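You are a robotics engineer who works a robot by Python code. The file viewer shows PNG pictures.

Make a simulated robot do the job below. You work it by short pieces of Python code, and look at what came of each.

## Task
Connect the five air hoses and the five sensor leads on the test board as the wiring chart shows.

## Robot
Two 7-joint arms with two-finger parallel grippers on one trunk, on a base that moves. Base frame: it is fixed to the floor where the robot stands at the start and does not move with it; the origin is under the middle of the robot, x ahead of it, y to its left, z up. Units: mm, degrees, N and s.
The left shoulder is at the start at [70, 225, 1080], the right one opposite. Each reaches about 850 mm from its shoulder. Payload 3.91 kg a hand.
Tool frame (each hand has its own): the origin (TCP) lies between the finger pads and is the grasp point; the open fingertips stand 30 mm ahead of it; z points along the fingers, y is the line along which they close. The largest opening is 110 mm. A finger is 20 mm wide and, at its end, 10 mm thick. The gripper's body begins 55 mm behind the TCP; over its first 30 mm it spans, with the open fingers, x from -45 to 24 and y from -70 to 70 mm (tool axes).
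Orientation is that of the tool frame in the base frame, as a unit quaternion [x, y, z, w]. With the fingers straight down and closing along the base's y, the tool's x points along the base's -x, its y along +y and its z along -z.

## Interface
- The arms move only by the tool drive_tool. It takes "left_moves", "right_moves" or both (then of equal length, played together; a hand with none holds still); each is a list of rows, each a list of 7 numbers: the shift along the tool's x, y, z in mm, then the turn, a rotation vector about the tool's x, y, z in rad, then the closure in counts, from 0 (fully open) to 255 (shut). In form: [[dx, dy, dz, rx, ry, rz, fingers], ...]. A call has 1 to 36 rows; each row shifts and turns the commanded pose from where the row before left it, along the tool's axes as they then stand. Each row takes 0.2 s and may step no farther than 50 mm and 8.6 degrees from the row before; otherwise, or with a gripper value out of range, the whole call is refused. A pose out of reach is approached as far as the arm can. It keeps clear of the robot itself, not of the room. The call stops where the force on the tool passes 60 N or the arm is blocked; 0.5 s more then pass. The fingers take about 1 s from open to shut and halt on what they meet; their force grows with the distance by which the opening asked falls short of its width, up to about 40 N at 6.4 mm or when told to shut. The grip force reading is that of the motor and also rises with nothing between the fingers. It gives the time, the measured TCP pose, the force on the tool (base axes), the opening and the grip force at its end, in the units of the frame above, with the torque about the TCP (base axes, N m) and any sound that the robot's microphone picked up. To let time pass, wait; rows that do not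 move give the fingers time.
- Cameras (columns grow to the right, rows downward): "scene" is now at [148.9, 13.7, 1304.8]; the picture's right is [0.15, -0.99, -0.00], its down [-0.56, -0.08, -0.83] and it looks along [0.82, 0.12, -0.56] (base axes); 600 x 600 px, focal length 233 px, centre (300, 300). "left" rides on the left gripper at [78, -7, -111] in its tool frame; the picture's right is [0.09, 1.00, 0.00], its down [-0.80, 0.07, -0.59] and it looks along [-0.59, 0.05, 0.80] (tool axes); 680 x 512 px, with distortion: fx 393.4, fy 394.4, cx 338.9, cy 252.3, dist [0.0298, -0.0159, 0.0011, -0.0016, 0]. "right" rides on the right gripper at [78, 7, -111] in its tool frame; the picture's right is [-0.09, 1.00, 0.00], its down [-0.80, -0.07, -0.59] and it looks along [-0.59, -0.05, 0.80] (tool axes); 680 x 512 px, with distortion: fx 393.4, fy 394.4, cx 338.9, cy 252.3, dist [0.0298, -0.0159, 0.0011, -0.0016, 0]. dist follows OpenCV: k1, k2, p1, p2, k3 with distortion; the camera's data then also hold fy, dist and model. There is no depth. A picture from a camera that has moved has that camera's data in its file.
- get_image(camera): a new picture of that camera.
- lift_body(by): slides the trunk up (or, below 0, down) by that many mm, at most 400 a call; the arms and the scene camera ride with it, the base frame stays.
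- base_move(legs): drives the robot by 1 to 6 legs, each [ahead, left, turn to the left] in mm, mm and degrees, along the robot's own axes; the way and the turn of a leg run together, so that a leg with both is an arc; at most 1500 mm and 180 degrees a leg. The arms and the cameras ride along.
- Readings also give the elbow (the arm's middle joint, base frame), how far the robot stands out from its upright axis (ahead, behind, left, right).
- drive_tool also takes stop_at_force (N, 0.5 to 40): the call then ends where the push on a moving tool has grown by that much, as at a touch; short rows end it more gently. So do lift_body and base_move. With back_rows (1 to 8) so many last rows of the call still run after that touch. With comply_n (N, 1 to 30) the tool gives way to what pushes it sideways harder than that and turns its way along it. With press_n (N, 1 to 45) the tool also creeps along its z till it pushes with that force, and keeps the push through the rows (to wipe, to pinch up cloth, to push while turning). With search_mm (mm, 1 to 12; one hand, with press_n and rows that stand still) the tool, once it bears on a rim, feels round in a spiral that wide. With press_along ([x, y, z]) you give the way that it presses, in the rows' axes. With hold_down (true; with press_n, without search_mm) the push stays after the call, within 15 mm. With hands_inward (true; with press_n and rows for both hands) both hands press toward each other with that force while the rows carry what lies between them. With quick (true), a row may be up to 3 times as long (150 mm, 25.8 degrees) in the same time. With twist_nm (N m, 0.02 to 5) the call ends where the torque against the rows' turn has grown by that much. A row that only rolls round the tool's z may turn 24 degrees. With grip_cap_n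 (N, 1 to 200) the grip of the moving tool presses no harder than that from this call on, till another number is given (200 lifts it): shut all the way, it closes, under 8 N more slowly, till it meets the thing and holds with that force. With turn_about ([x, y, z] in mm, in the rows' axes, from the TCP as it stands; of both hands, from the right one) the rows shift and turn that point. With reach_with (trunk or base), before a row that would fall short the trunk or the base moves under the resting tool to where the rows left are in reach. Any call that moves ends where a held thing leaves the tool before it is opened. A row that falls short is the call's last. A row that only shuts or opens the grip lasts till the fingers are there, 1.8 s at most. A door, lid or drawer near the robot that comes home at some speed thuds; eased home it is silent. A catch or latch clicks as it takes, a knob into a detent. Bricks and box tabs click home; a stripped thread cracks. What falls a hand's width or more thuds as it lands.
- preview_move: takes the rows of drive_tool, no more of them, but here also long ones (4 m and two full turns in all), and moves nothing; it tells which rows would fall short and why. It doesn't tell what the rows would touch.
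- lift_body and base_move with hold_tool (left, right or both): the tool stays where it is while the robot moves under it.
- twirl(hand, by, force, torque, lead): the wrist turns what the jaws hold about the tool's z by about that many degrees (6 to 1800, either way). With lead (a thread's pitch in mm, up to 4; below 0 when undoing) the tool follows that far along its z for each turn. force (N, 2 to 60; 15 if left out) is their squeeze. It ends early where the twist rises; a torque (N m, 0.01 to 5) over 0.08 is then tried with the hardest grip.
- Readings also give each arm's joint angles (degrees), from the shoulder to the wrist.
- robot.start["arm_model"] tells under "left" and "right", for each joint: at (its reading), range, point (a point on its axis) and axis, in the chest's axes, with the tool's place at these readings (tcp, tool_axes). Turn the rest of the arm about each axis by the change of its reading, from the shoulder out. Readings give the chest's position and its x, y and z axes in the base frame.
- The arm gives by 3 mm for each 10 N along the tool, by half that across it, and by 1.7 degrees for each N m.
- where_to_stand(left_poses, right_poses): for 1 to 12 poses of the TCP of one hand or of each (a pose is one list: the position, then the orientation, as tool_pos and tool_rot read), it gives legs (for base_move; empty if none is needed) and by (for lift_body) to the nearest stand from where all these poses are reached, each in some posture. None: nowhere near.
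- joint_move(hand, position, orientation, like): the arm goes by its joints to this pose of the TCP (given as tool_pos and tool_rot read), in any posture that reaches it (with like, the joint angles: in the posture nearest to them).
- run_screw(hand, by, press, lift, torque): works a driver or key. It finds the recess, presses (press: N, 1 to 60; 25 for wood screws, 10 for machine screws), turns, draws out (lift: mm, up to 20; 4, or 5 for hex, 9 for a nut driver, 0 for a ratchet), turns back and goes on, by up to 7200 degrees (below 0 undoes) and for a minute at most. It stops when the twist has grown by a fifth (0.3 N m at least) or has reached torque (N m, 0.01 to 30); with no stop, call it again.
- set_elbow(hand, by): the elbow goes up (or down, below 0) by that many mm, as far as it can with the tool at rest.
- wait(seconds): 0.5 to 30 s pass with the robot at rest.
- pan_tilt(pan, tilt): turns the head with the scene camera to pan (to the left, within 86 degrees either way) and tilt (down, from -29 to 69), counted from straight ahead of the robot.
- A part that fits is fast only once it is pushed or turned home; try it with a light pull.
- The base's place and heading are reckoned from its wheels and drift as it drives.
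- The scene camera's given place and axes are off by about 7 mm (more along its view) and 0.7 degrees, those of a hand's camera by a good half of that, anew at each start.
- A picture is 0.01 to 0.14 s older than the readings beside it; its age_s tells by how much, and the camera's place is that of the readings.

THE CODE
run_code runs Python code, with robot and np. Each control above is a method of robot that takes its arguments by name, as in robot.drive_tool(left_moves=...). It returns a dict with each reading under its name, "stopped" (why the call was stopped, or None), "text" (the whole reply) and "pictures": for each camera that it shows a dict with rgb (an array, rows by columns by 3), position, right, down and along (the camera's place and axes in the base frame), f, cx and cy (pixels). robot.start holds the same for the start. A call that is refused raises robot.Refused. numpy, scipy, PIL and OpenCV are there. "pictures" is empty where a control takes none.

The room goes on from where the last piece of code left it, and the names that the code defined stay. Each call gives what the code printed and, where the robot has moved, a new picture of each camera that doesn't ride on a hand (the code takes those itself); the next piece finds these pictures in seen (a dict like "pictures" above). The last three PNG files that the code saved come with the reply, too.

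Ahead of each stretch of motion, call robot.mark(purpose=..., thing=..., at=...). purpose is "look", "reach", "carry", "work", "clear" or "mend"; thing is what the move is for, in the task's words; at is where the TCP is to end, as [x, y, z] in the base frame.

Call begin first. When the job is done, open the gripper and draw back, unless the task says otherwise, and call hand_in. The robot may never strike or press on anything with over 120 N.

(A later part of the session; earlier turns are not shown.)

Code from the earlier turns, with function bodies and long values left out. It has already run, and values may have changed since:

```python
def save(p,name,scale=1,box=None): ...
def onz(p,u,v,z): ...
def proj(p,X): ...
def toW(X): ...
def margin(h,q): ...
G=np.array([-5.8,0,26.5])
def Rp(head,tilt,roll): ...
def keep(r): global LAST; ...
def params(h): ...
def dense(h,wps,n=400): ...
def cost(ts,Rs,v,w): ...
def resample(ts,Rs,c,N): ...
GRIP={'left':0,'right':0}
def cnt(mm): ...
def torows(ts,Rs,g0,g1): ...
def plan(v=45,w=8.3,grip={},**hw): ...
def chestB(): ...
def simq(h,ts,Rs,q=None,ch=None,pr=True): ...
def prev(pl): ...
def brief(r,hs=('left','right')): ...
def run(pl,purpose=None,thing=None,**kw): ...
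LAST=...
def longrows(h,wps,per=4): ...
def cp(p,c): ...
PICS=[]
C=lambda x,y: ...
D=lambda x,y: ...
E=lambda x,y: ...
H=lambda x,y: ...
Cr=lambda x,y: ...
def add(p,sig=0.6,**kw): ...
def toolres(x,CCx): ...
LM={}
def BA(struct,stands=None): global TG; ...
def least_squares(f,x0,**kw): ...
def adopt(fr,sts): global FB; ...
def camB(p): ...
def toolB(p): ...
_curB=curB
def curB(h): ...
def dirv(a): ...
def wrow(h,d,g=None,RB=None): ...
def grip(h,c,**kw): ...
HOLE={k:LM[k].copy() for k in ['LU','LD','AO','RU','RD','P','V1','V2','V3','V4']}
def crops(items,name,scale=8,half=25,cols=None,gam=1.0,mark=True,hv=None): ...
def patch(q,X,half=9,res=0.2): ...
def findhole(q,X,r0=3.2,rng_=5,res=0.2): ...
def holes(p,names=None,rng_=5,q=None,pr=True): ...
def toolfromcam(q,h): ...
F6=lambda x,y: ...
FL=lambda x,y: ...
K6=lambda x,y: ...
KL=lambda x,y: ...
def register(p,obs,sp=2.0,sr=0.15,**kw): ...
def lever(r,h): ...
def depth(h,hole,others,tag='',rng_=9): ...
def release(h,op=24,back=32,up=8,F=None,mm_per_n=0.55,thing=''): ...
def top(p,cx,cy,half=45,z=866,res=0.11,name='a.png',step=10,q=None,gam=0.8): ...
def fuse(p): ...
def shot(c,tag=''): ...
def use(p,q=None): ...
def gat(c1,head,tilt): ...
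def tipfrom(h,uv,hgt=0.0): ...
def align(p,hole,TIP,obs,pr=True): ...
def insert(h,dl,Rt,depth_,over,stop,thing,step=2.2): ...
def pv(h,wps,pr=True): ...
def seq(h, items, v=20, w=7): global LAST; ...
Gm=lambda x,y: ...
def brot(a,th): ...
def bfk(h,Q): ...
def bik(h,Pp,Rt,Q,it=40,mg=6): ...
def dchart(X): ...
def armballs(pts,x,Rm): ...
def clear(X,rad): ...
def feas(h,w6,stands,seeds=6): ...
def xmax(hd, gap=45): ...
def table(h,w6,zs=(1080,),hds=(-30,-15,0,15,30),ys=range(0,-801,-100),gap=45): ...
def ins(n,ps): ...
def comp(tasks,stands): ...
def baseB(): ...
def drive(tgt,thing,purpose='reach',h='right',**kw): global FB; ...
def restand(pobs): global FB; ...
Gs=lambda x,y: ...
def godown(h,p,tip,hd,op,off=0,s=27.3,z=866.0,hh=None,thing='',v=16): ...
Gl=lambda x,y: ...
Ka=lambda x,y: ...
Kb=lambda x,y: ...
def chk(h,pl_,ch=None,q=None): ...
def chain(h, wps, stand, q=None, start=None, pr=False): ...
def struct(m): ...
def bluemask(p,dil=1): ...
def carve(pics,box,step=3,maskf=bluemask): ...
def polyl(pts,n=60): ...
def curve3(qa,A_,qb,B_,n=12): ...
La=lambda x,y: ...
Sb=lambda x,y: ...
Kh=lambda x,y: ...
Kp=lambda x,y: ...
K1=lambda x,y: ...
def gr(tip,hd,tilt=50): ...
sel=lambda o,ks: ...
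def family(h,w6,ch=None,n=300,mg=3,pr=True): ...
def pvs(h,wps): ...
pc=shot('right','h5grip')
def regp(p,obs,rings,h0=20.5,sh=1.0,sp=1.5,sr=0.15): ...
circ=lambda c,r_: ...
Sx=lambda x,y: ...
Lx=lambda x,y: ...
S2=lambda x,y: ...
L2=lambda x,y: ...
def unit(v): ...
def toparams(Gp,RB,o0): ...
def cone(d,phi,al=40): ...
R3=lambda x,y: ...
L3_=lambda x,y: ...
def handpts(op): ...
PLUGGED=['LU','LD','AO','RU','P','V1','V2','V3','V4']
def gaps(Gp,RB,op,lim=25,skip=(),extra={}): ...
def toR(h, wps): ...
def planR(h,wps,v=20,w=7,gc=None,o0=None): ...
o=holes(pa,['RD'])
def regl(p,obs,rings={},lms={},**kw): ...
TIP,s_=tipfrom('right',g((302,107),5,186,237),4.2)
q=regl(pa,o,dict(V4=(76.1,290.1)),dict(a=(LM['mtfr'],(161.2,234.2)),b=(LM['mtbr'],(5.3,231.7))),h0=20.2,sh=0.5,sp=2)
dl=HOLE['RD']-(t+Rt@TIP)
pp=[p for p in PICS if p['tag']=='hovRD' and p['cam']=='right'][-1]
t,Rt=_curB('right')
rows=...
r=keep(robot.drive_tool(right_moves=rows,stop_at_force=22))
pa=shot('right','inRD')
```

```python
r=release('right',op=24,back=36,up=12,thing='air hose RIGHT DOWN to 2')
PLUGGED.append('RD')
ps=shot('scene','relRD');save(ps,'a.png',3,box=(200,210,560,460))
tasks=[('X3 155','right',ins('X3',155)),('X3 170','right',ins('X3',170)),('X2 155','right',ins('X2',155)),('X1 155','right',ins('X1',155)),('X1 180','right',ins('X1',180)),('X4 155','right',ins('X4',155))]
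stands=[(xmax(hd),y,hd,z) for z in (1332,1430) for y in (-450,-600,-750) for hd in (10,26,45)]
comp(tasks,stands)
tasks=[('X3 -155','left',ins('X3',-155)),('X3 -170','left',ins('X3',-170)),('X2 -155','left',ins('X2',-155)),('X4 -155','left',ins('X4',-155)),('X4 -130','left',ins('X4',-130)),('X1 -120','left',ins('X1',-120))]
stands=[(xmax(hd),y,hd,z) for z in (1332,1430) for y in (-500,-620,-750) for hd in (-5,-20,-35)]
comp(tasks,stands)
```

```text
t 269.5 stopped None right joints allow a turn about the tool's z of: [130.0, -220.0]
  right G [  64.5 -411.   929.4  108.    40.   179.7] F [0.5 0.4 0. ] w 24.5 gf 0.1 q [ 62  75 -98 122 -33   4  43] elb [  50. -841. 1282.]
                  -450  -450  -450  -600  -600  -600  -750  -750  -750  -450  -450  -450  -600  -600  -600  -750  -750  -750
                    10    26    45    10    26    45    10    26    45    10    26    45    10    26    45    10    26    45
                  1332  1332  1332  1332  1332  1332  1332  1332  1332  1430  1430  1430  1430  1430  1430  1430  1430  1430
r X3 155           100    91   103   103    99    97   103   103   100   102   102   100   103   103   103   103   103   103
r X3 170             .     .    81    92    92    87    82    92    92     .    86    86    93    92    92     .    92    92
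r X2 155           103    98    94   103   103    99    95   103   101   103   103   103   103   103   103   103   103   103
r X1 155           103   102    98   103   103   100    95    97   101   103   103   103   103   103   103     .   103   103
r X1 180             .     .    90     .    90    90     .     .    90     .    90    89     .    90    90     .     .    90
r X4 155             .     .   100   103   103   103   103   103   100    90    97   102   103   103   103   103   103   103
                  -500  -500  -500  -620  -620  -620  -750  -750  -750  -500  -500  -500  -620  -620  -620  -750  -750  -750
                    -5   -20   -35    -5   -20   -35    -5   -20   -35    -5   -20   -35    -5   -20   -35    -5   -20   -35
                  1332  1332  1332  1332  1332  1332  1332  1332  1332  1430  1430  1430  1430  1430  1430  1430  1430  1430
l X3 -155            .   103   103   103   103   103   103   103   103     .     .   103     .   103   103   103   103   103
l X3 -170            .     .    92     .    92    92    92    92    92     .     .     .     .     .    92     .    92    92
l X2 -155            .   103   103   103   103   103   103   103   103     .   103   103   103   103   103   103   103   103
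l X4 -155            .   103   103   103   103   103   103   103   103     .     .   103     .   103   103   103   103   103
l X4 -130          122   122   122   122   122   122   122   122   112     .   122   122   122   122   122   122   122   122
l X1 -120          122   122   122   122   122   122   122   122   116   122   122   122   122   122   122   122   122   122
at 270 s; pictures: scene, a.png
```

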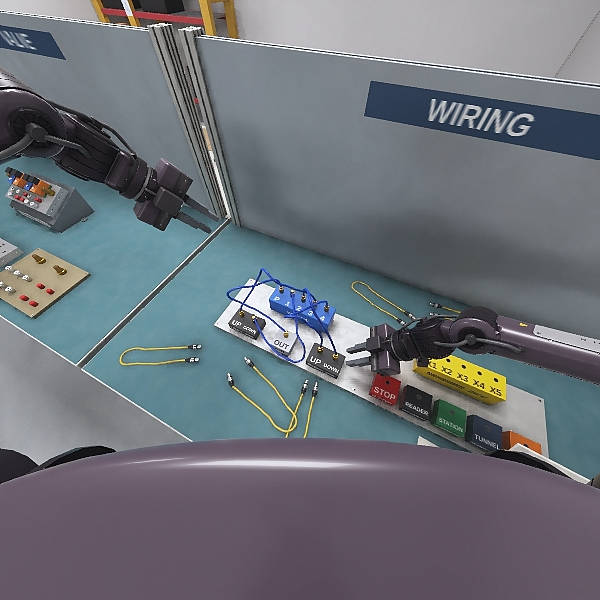

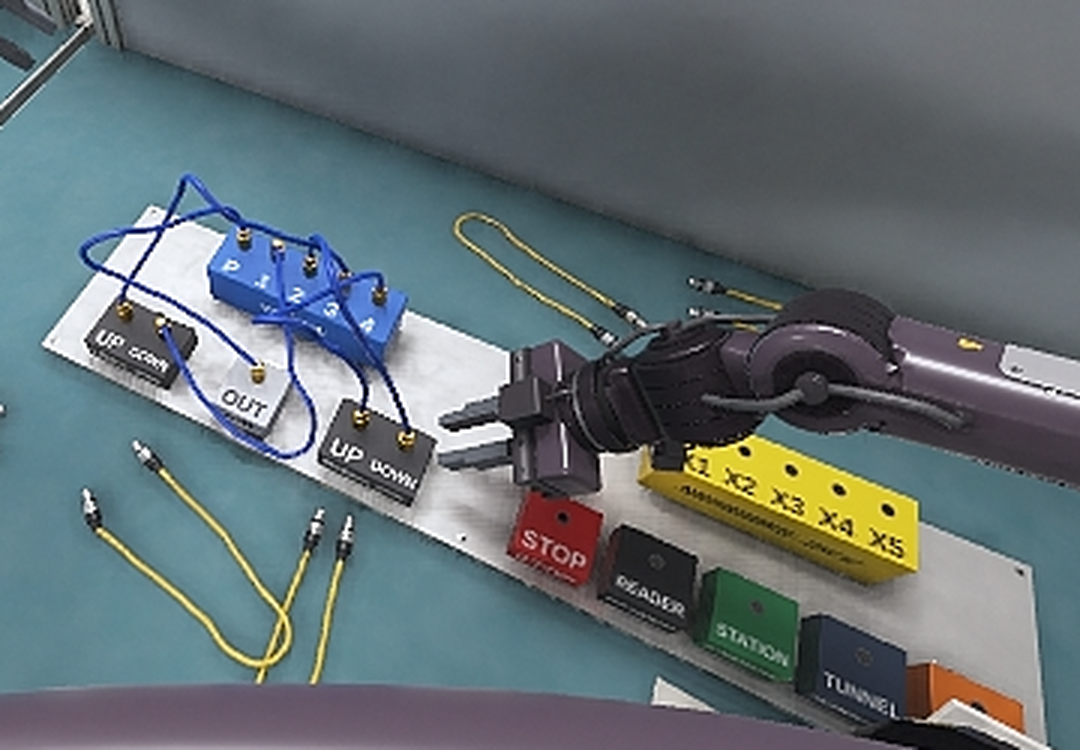

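```python
qs=register(ps,holes(ps,['STOP','READER','STATION','TUNNEL','X2','X3','X4','X5'],pr=False))
top(ps,-110,-150,half=290,res=0.6,step=40,q=qs,name='a.png')
tasks=[('L3 a','right',gr((-15,-367),10)),('L3 b','right',gr((-20,-335),3)),('L3 b','left',gr((-20,-335),3)),('L2 a','right',gr((-35,-145),60)),('L2 b','right',gr((-90,-120),55)),('L1 a','left',gr((-73,-9),-58)),('L1 b','left',gr((-108,-29),-58)),('L4','left',gr((272,-557),-106))]
stands=[(x,y,hd,1332) for x in (-310,-420) for y in (-450,-560) for hd in (-10,10,26)]+[(-310,-350,26,1332),(-420,-350,10,1332)]
comp(tasks,stands)
```

```text
reg shift [ 1.11 -0.96 -0.54] [-0.05 -0.02  0.07] res [ 0.2  0.2 -0.2  0.1 -0.1 -0.3  0.2  0.1  0.1 -0.  -0.  -0.  -0.  -0.1]
                  -450  -450  -450  -560  -560  -560  -450  -450  -450  -560  -560  -560  -350  -350
                   -10    10    26   -10    10    26   -10    10    26   -10    10    26    26    10
                  1332  1332  1332  1332  1332  1332  1332  1332  1332  1332  1332  1332  1332  1332
r L3 a             -65   -31    -8     .   -60   -32    29   -52   -21     .   -23   -65     .    29
r L3 b               .   -55     .     .     .   -52    24   -35   -44     .   -19   -48     .   -23
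l L3 b              29    29    29    29    29    29    29    29    29    29    29    29    29    29
r L2 a               .     7    29     .     .   -17     .    23    29     .     .     0    29    29
r L2 b              29    29    29     .     .     .     .   -24    29     .     .    -6    29    29
l L1 a              29    29    29     .    29    29    29    29    29    29    29    29    29    29
l L1 b              29    29    29    29    29    29    29    29    29    29    29    29    29    29
l L4                29     .     .    29     .     .     .     .     .     .     .     .     .     .
at 270 s; pictures: a.png
```

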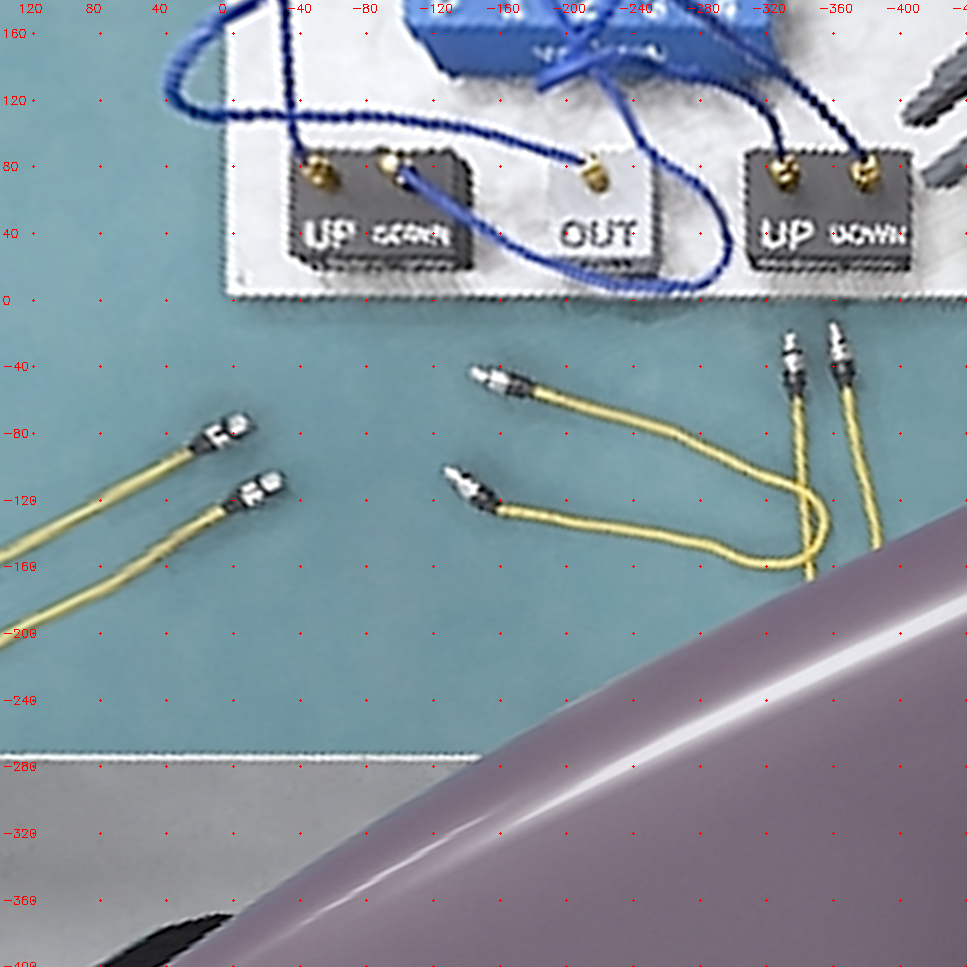

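```python
pa5=[p for p in PICS if p['tag']=='h5pre'][-1]
top(pa5,365,-620,half=45,z=867.5,name='a.png')
g5=gr((348,-603),96);pre=[g5[0],g5[1],915,96,50,0]
wps=[[120,-450,1000,106,40,150],[260,-560,1000,100,46,60],pre]
lg=pv('right',wps+[g5])
```

```text
every row is in reach
  right 0 [ 61.  74. -98. 121. -33.   4.  43.] e0 elb [  54. -838. 1281.] wr [ 109. -548. 1092.]
  right 5 [ 68.  83. -90. 122. -44.  14.  22.] e0 elb [  29. -863. 1311.] wr [ 154. -580. 1159.]
  right 10 [ 68.  84. -88. 114. -46.  21. -10.] e0 elb [  23. -867. 1315.] wr [ 198. -616. 1162.]
  right 15 [ 68.  85. -87. 105. -48.  29. -42.] e0 elb [  23. -867. 1315.] wr [ 237. -654. 1158.]
  right 20 [ 68.  83. -86.  95. -50.  36. -75.] e0 elb [  28. -863. 1313.] wr [ 274. -693. 1154.]
  right 25 [  69.   80.  -88.   82.  -53.   43. -108.] e0 elb [  42. -853. 1307.] wr [ 310. -730. 1147.]
  right 30 [  73.   73.  -96.   66.  -53.   52. -141.] e0 elb [  67. -828. 1298.] wr [ 345. -766. 1118.]
  right 35 [  64.   58. -107.   41.  -31.   66. -153.] e0 elb [  98. -773. 1250.] wr [ 368. -791. 1024.]
  right 36 [  61.   56. -107.   38.  -27.   68. -151.] e0 elb [ 100. -765. 1239.] wr [ 368. -791. 1010.]
at 270 s; pictures: scene, a.png
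```

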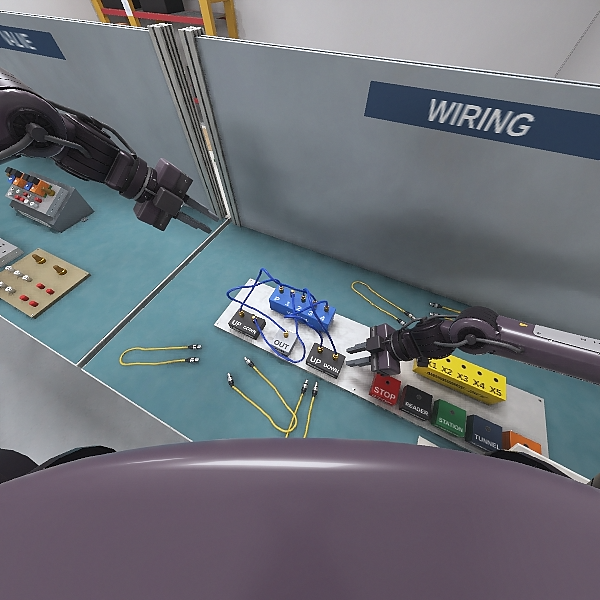

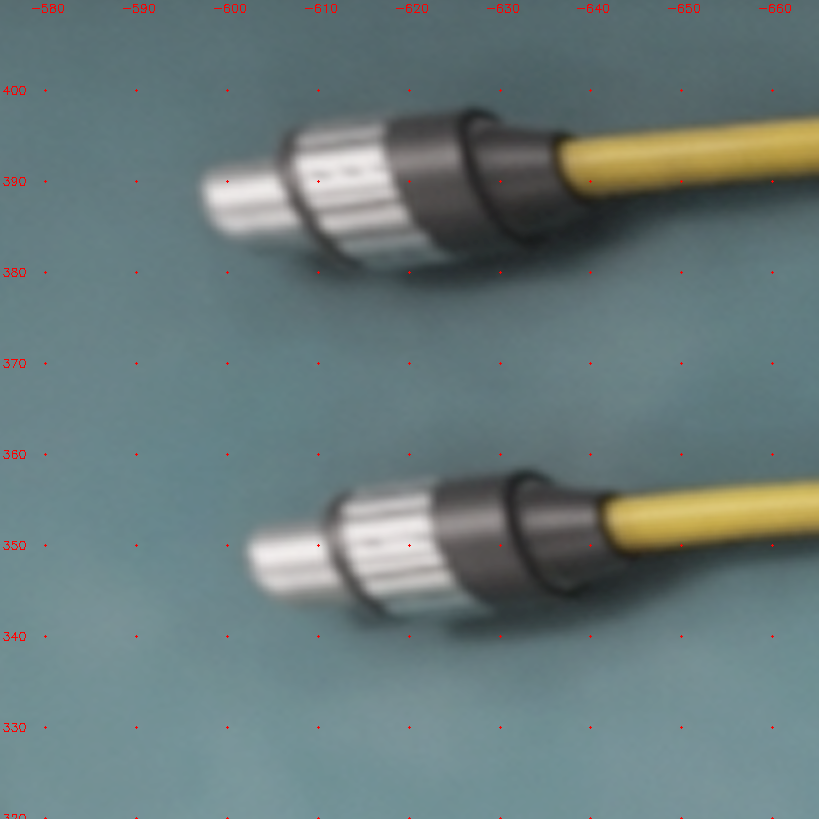

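```python
g5=gr((348.2,-603.8),96);pre=[g5[0],g5[1],915,96,50,0]
pl=plan(v=42,grip={'right':cnt(24)},right=[[125,-452,995,106,40,150],[260,-560,1000,100,46,60],pre]);prev(pl);lg=chk('right',pl['right'])
print([gaps(t+Rm@G,Rm,24,lim=20) for t,Rm in zip(pl['right']['ts'],pl['right']['Rs'].as_matrix())])
r=run(pl,'reach','sensor lead TUNNEL to X5')
pa=shot('right','L5pre');save(pa,'b.png',1.5);top(pa,360,-620,half=50,z=867)
```

```text
22 rows; every row is in reach
right min clear 22 at row 22 of 23 ik err 0 margin 17 end q [  70.   63. -108.   48.  -36.   64. -155.] elb [  94. -791. 1274.]
['f-1/rcyl 16 f-1/plugRD 20 f+1/rcyl 20', '', '', '', '', '', '', '', '', '', '', '', '', '', '', '', '', '', '', '', '', 'body/wall 19', 'body/wall 11']
t 274.8 stopped None right joints allow a turn about the tool's z of: [360.0, -80.0]
  right G [ 350.8 -631.7  913.1   96.3   49.8    0.4] F [-0.5  0.5  0.1] w 24.5 gf 0.0 q [  72   64 -112   51  -32   64 -151] elb [  89. -797. 1278.]
at 275 s; pictures: scene, b.png, a.png
```

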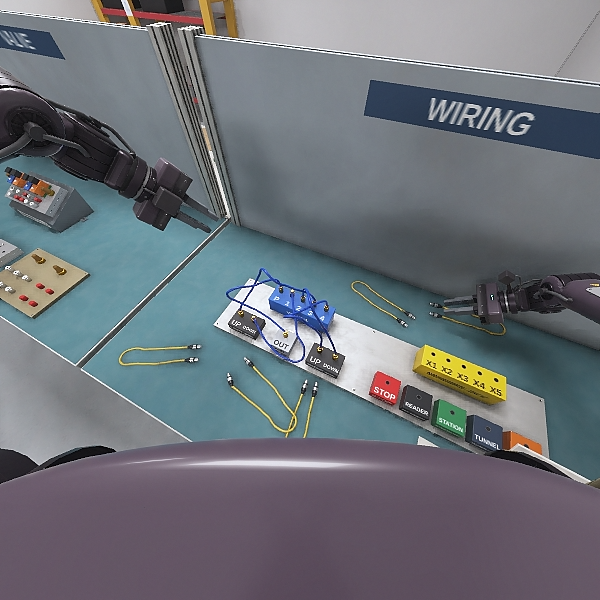

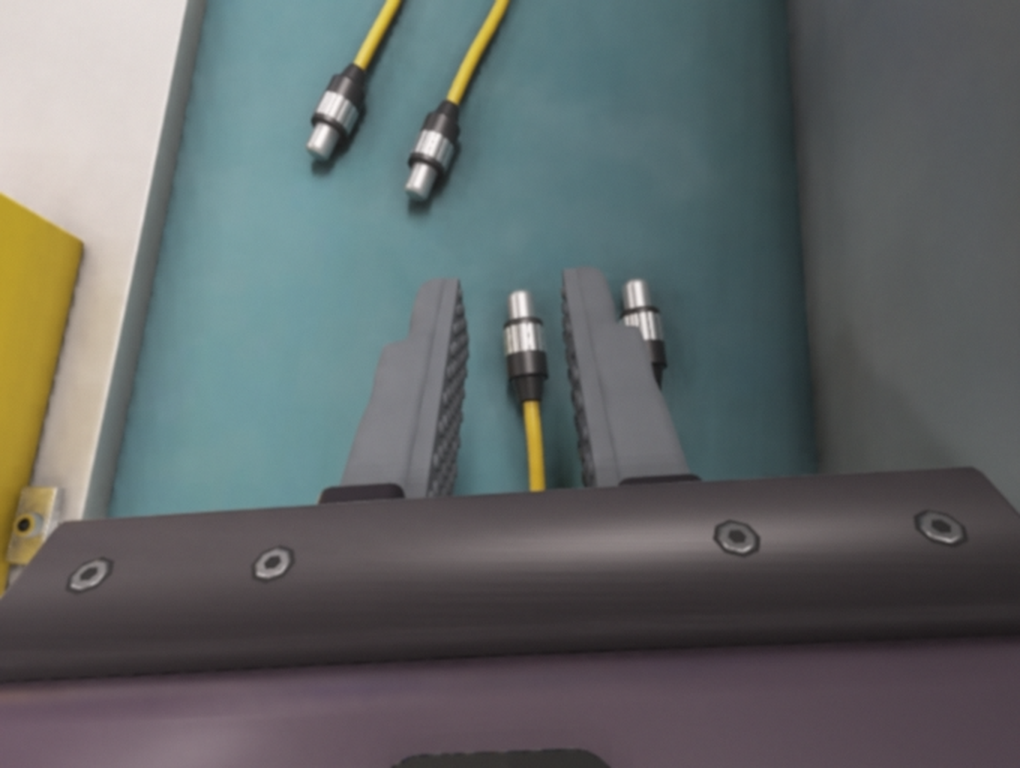

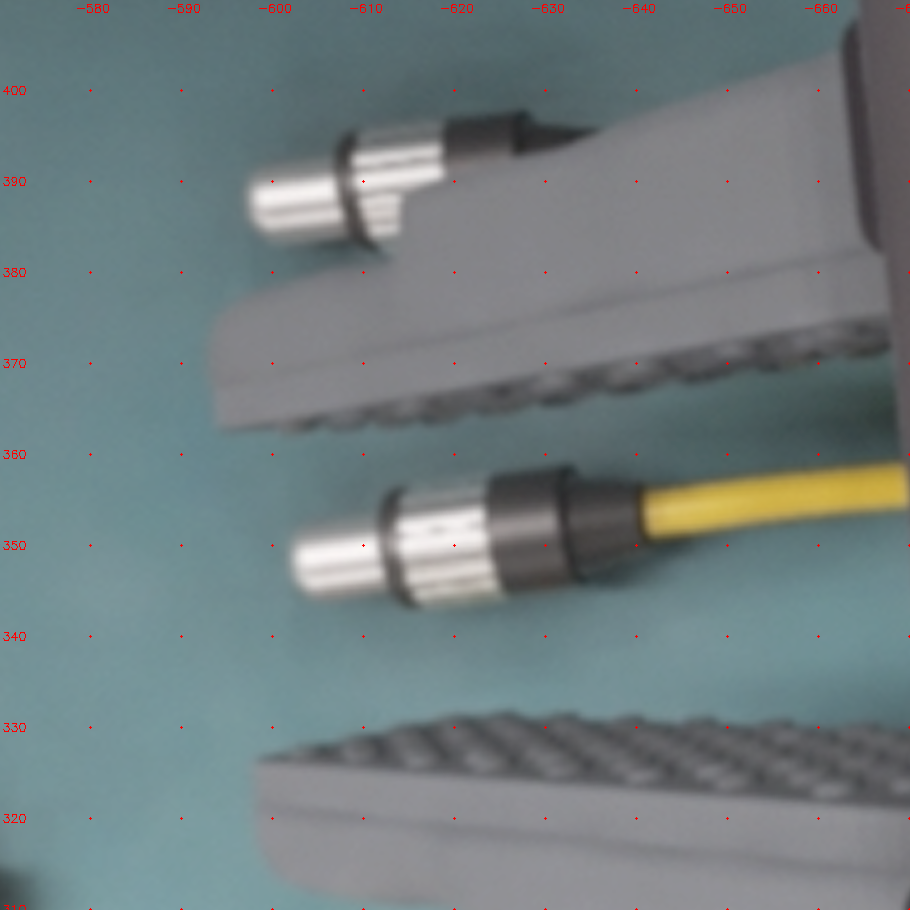

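```python
print(onz(camB(pa),*H(808,400),860),onz(camB(pa),*H(795,100),860))
pb=godown('right',pa,(348.3,-602.5),97,24,hh=96.3,z=866.5,thing='sensor lead TUNNEL to X5')
```

```text
[ 444.67 -635.91  860.  ] [ 447.06 -522.15  860.  ]
t 276.1 stopped None right joints allow a turn about the tool's z of: [350.0, -90.0]
  right G [ 352.3 -630.3  867.2   96.2   50.    -0.2] F [ 0.3 -0.2  0.7] w 24.5 gf 0.0 q [  63   57 -109   40  -24   67 -149] elb [  97. -773. 1242.]
at 276 s; pictures: scene, a.png
```

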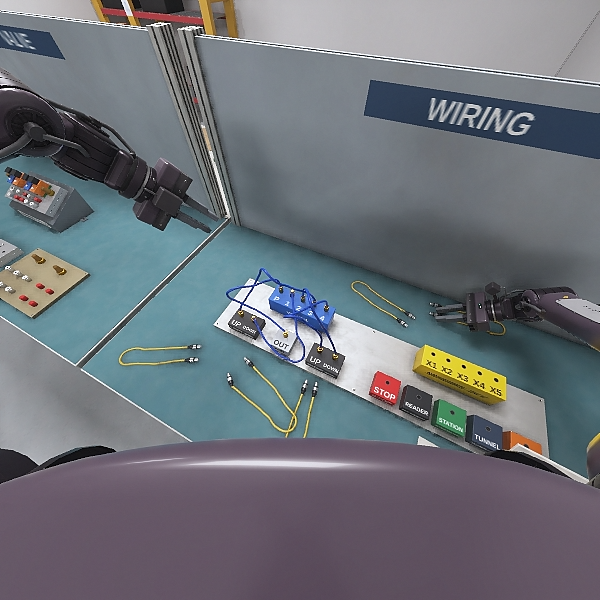

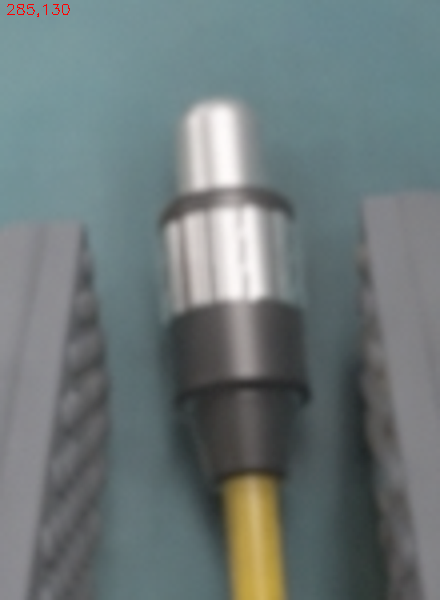

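```python
r=keep(robot.drive_tool(right_moves=[wrow('right',[0,0,-1.0]),[0,0,0,0,0,0,255]]));GRIP['right']=255;brief(r,['right']);zg=params('right')[2]
pc5=shot('right','L5grip');crops([(pc5,(340,205)),(pc,(340,205))],'a.png',6,35,gam=0.7,mark=False,hv=62)
hov=[*(HOLE['X5']+[0,0,37]),100,40,180]
wps=[[345,-632,915,96,50,3],[285,-690,985,98,46,70],[215,-752,1000,100,41,160],hov]
lg=pv('right',wps+[ins('X5',100)])
```

```text
t 276.9 stopped None right joints allow a turn about the tool's z of: [350.0, -90.0]
  right G [ 353.  -630.1  865.8   96.3   49.9   -0.1] F [-0.7  0.9  1. ] w 12.1 gf 39.9 q [  63   57 -109   40  -24   68 -149] elb [  97. -772. 1243.]
every row is in reach
  right 0 [  62.   56. -110.   37.  -22.   69. -147.] e0 elb [ 100. -763. 1239.] wr [ 371. -791. 1010.]
  right 5 [  80.   72. -114.   60.  -40.   60. -137.] e0 elb [  71. -824. 1304.] wr [ 346. -804. 1095.]
  right 10 [  82.   77. -109.   64.  -54.   57. -121.] e0 elb [  53. -843. 1313.] wr [ 328. -825. 1124.]
  right 15 [  80.   81. -103.   66.  -63.   53. -100.] e0 elb [  36. -857. 1316.] wr [ 310. -844. 1138.]
  right 20 [ 78.  85. -99.  68. -68.  51. -78.] e0 elb [  21. -868. 1318.] wr [ 293. -862. 1147.]
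  right 25 [ 75.  88. -96.  70. -72.  49. -54.] e0 elb [   6. -877. 1322.] wr [ 276. -878. 1154.]
  right 30 [ 72.  94. -93.  75. -71.  48. -28.] e0 elb [ -18. -891. 1331.] wr [ 249. -893. 1159.]
  right 35 [  67.  101. -100.   85.  -58.   47.    1.] e0 elb [ -52. -904. 1344.] wr [ 196. -905. 1124.]
  right 36 [  66.  100. -101.   84.  -54.   47.    2.] e0 elb [ -46. -902. 1341.] wr [ 196. -905. 1110.]
at 277 s; pictures: scene, a.png
```

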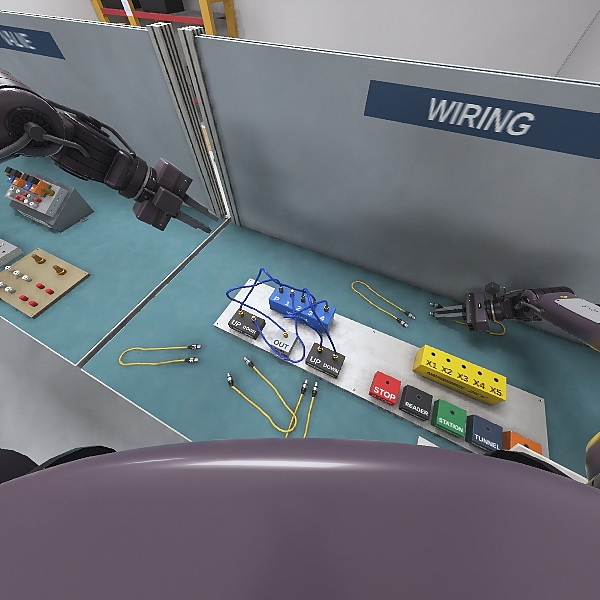

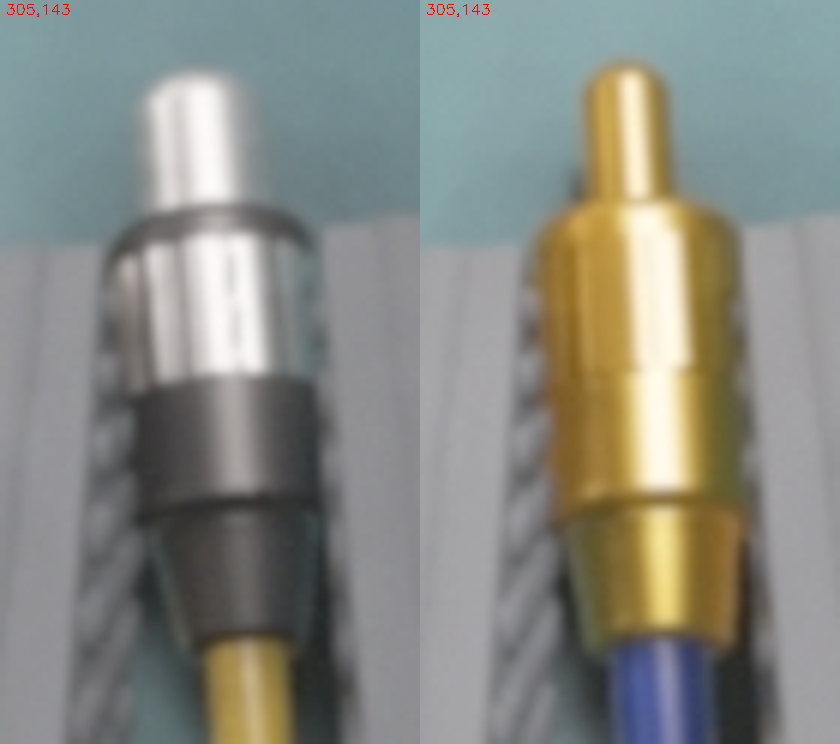

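```python
hov=[*(HOLE['X5']+[0,0,36]),105,40,180]
wps=[[345,-632,912,96,50,3],[290,-690,980,99,46,70],[225,-755,995,104,41,160],hov]
pl=plan(v=28,right=wps);prev(pl);lg=chk('right',pl['right'])
print([gaps(t+Rm@G,Rm,13,lim=20) for t,Rm in zip(pl['right']['ts'],pl['right']['Rs'].as_matrix())])
r=run(pl,'carry','sensor lead TUNNEL to X5')
pa=shot('right','hovX5');save(pa,'b.png',1.5);ps=shot('scene','hovX5');save(ps,'a.png',4,box=(350,260,600,460))
o=holes(pa,['X1','X2','X3','X4','X5','STOP','READER','STATION']);crops([(pa,(340,185))],'c.png',6,35,gam=0.7,mark=False,hv=70)
```

```text
24 rows; every row is in reach
right min clear 20 at row 0 of 25 ik err 0 margin 6 end q [  71.   99. -100.   81.  -66.   47.   -7.] elb [ -40. -900. 1336.]
['f-1/table 0 f+1/table 0 body/wall 8', 'body/wall 11 f+1/table 14 f-1/table 14', 'body/wall 17', '', '', '', '', '', '', '', '', '', '', '', '', '', '', '', '', '', '', '', '', '', '']
t 282.2 stopped None right joints allow a turn about the tool's z of: [180.0, -170.0]
  right G [ 170.9 -763.5  967.8  104.8   40.3  179.7] F [-1.   0.2  0. ] w 12.1 gf 39.8 q [  72  100 -101   82  -66   47   -7] elb [ -47. -900. 1334.]
X1 [-3.9 -4. ] 0.01 0.22 | X2 [ 5.1 -0.3] 0.08 0.15 | X3 [-4.9 -5. ] 0.03 0.10 | X4 [0.6 1. ] 0.53 0.39 | X5 [-0.6  0.9] 0.98 0.70 | STOP [-4.6 -4.2] 0.11 0.19 | READER [0. 0.] 0.00 0.00 | STATION [5.1 5.1] 0.03 0.06 |
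at 283 s; pictures: scene, b.png, a.png, c.png
```

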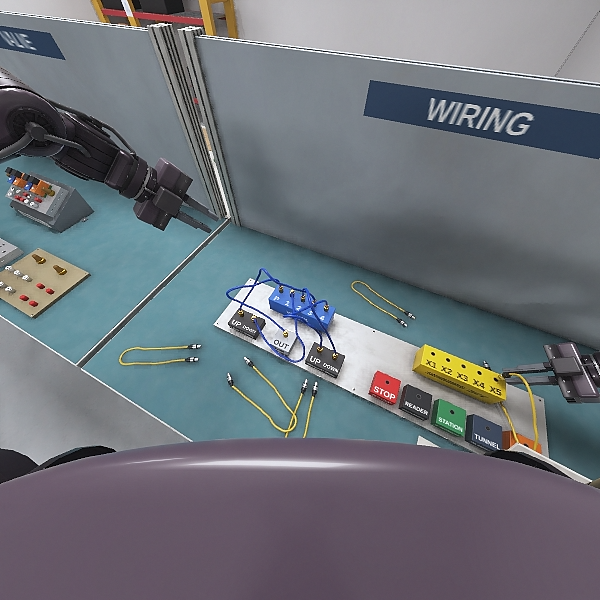

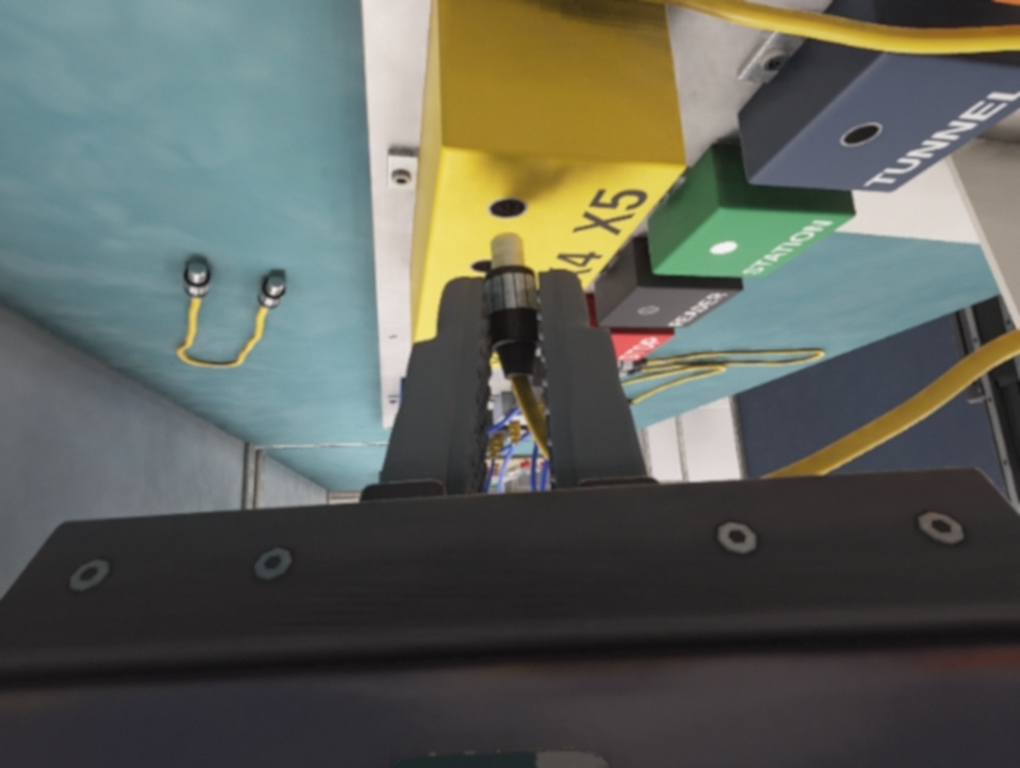

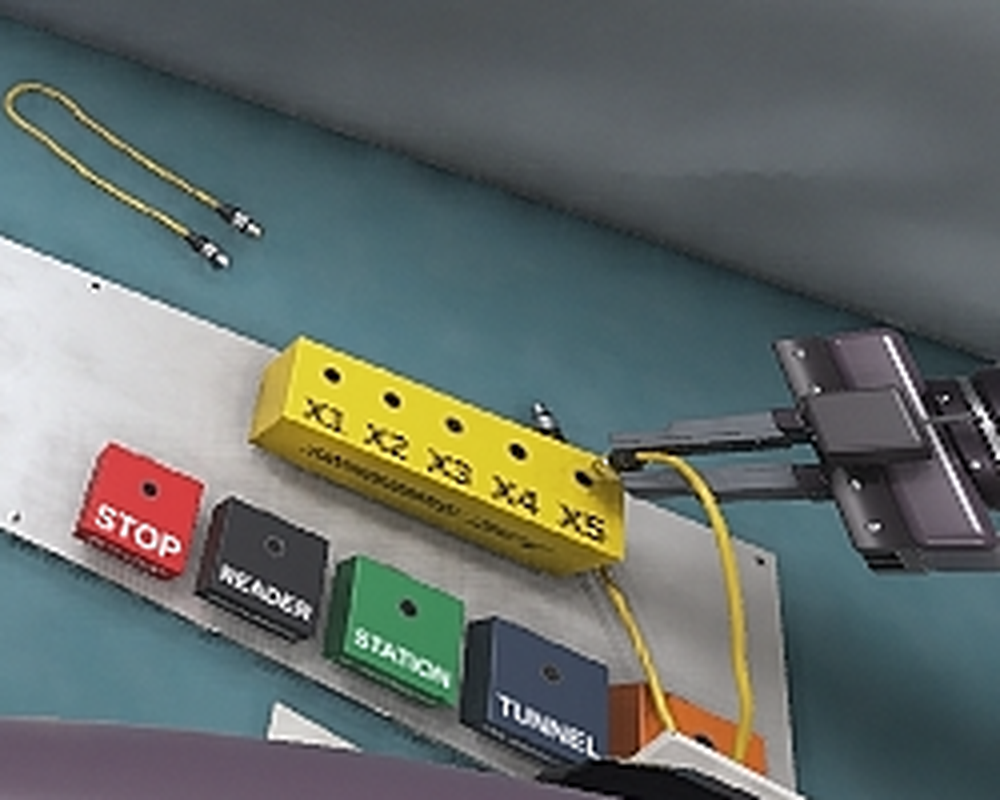

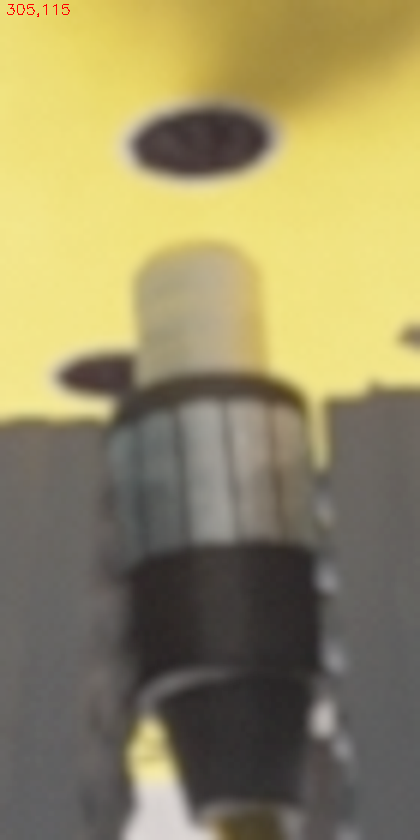

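```python
o=holes(pa,['X5','TUNNEL','STATION','READER'])
crops([(pa,H(723,247)),(pa,H(650,310)),(pa,H(861,134)),(pa,H(508,208))],'a.png',10,16,gam=0.8)
qq=camB(pa);print({n:(proj(qq,HOLE[n])*1.5).round(1) for n in ['X5','TUNNEL','STATION','READER']})
TIP,s_=tipfrom('right',(337.5,154.5),0.2);print(TIP,s_)
dl,t,Rt=align(pa,'X5',TIP,o)
```

```text
X5 [-0.6  0.9] 0.98 0.70 | TUNNEL [-0.6  0.3] 0.82 0.80 | STATION [5.1 5.1] 0.03 0.06 | READER [0. 0.] 0.00 0.00 | 
{'X5': array([505.6, 206. ]), 'TUNNEL': array([859.3, 133.4]), 'STATION': array([722.2, 247.1]), 'READER': array([647. , 309.4])}
[12.39 -0.62 47.87] 28.05827573877918
reg shift [ 0.38 -0.16 -0.41] [ 0.01  0.04 -0.09] res [-0.  -0.1  0.   0.1]
delta [-0.71  0.35 -7.33] axis [ 0.    0.01 -1.  ]
at 283 s; pictures: a.png
```

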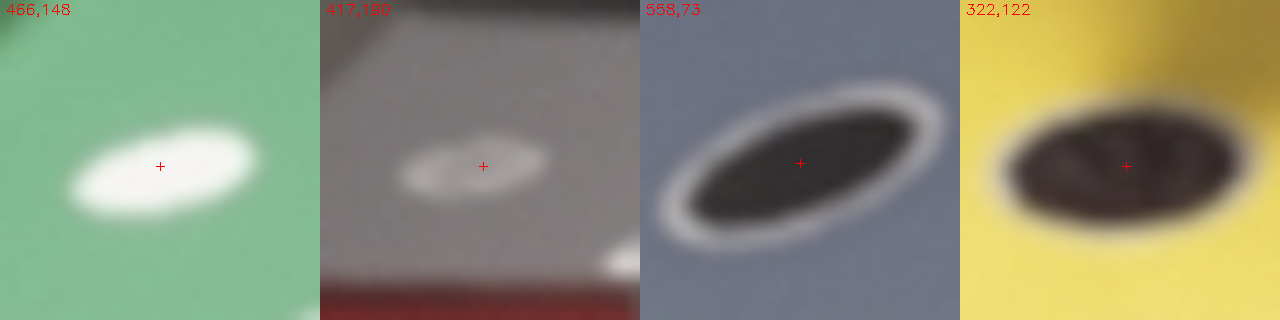

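```python
o['STATION']=np.array([481.8,164.5]);o['READER']=np.array([431.9,206.3])
dl,t,Rt=align(pa,'X5',TIP,o)
r=insert('right',dl,Rt,12,10.5,22,'sensor lead TUNNEL to X5',step=2.6)
pa=shot('right','inX5');save(pa,'b.png',1.5);crops([(pa,(340,185))],'c.png',6,35,gam=0.7,mark=False,hv=70)
```

```text
reg shift [ 0.46 -0.35 -0.56] [ 0.09  0.02 -0.09] res [-0.  -0.2 -0.1 -0.   0.2  0.4 -0.1 -0.1]
delta [-0.74  0.46 -7.4 ] axis [ 0.    0.01 -1.  ]
t 285.7 stopped stopped in row 12 (right hand): the force on the tool changed by as much as was asked; the commanded pose now lies on the row's line, as far along as the tool got right joints allow a turn about the tool's z of: [180.0, -170.0] heard: snap stopped in row 12 (right hand): the force on the tool changed by as much as was asked; the commanded pose now lies on the row's line, as far along as the tool got
  right G [ 170.1 -763.1  948.2  104.7   40.9  179.8] F [-0.2  0.4  1.7] w 12.1 gf 40.1 q [  70   97 -104   80  -61   49   -7] elb [ -36. -897. 1332.]
at 286 s; pictures: scene, b.png, c.png
```

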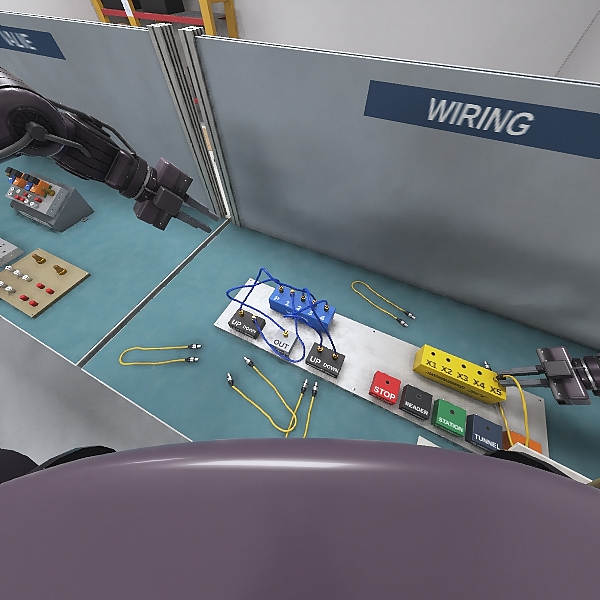

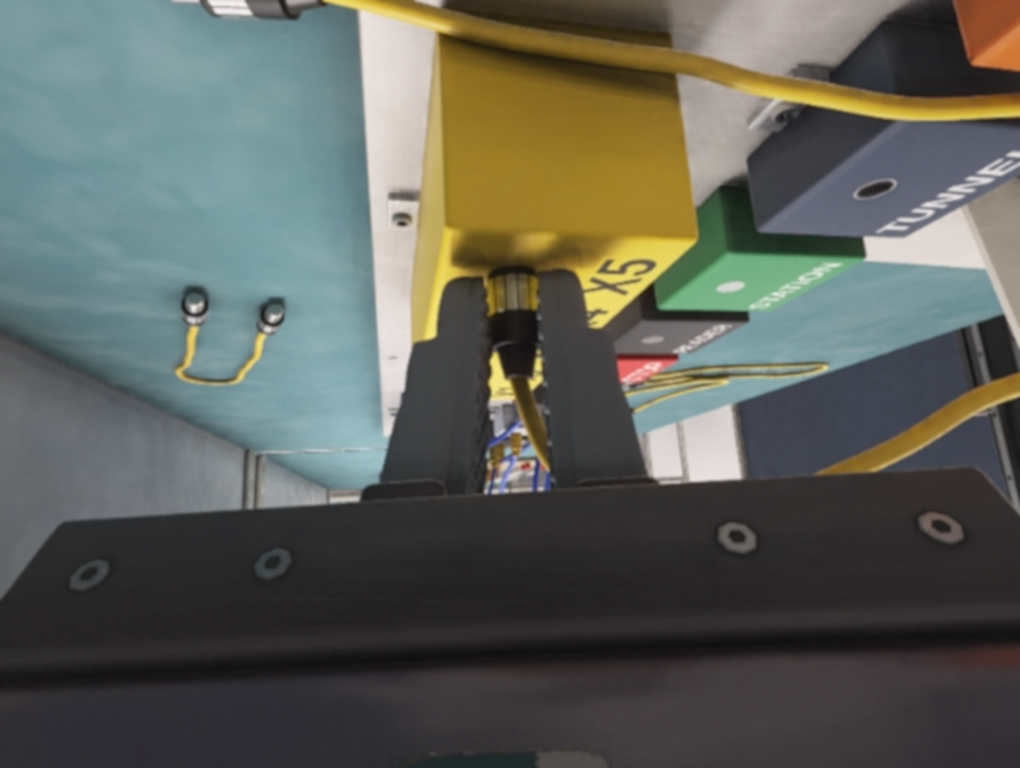

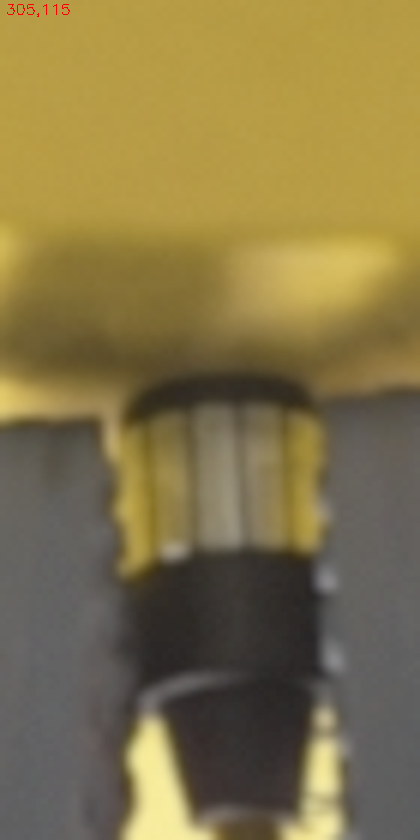

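```python
PLUGGED.append('X5');pin=pa
r=release('right',op=24,back=34,up=12,thing='sensor lead TUNNEL to X5')
pa=shot('right','relX5');save(pa,'b.png',1.5);ps=shot('scene','relX5');save(ps,'a.png',6,box=(430,320,590,460))
top(pa,225,-790,half=70,z=867,res=0.16,name='c.png')
```

```text
t 288.1 stopped None right joints allow a turn about the tool's z of: [190.0, -160.0]
  right G [ 178.5 -794.6  960.2  104.6   40.4  179.6] F [0.2 0.1 0.1] w 24.3 gf 0.0 q [  68   96 -100   72  -69   51  -15] elb [ -23. -896. 1332.]
at 288 s; pictures: scene, b.png, a.png, c.png
```

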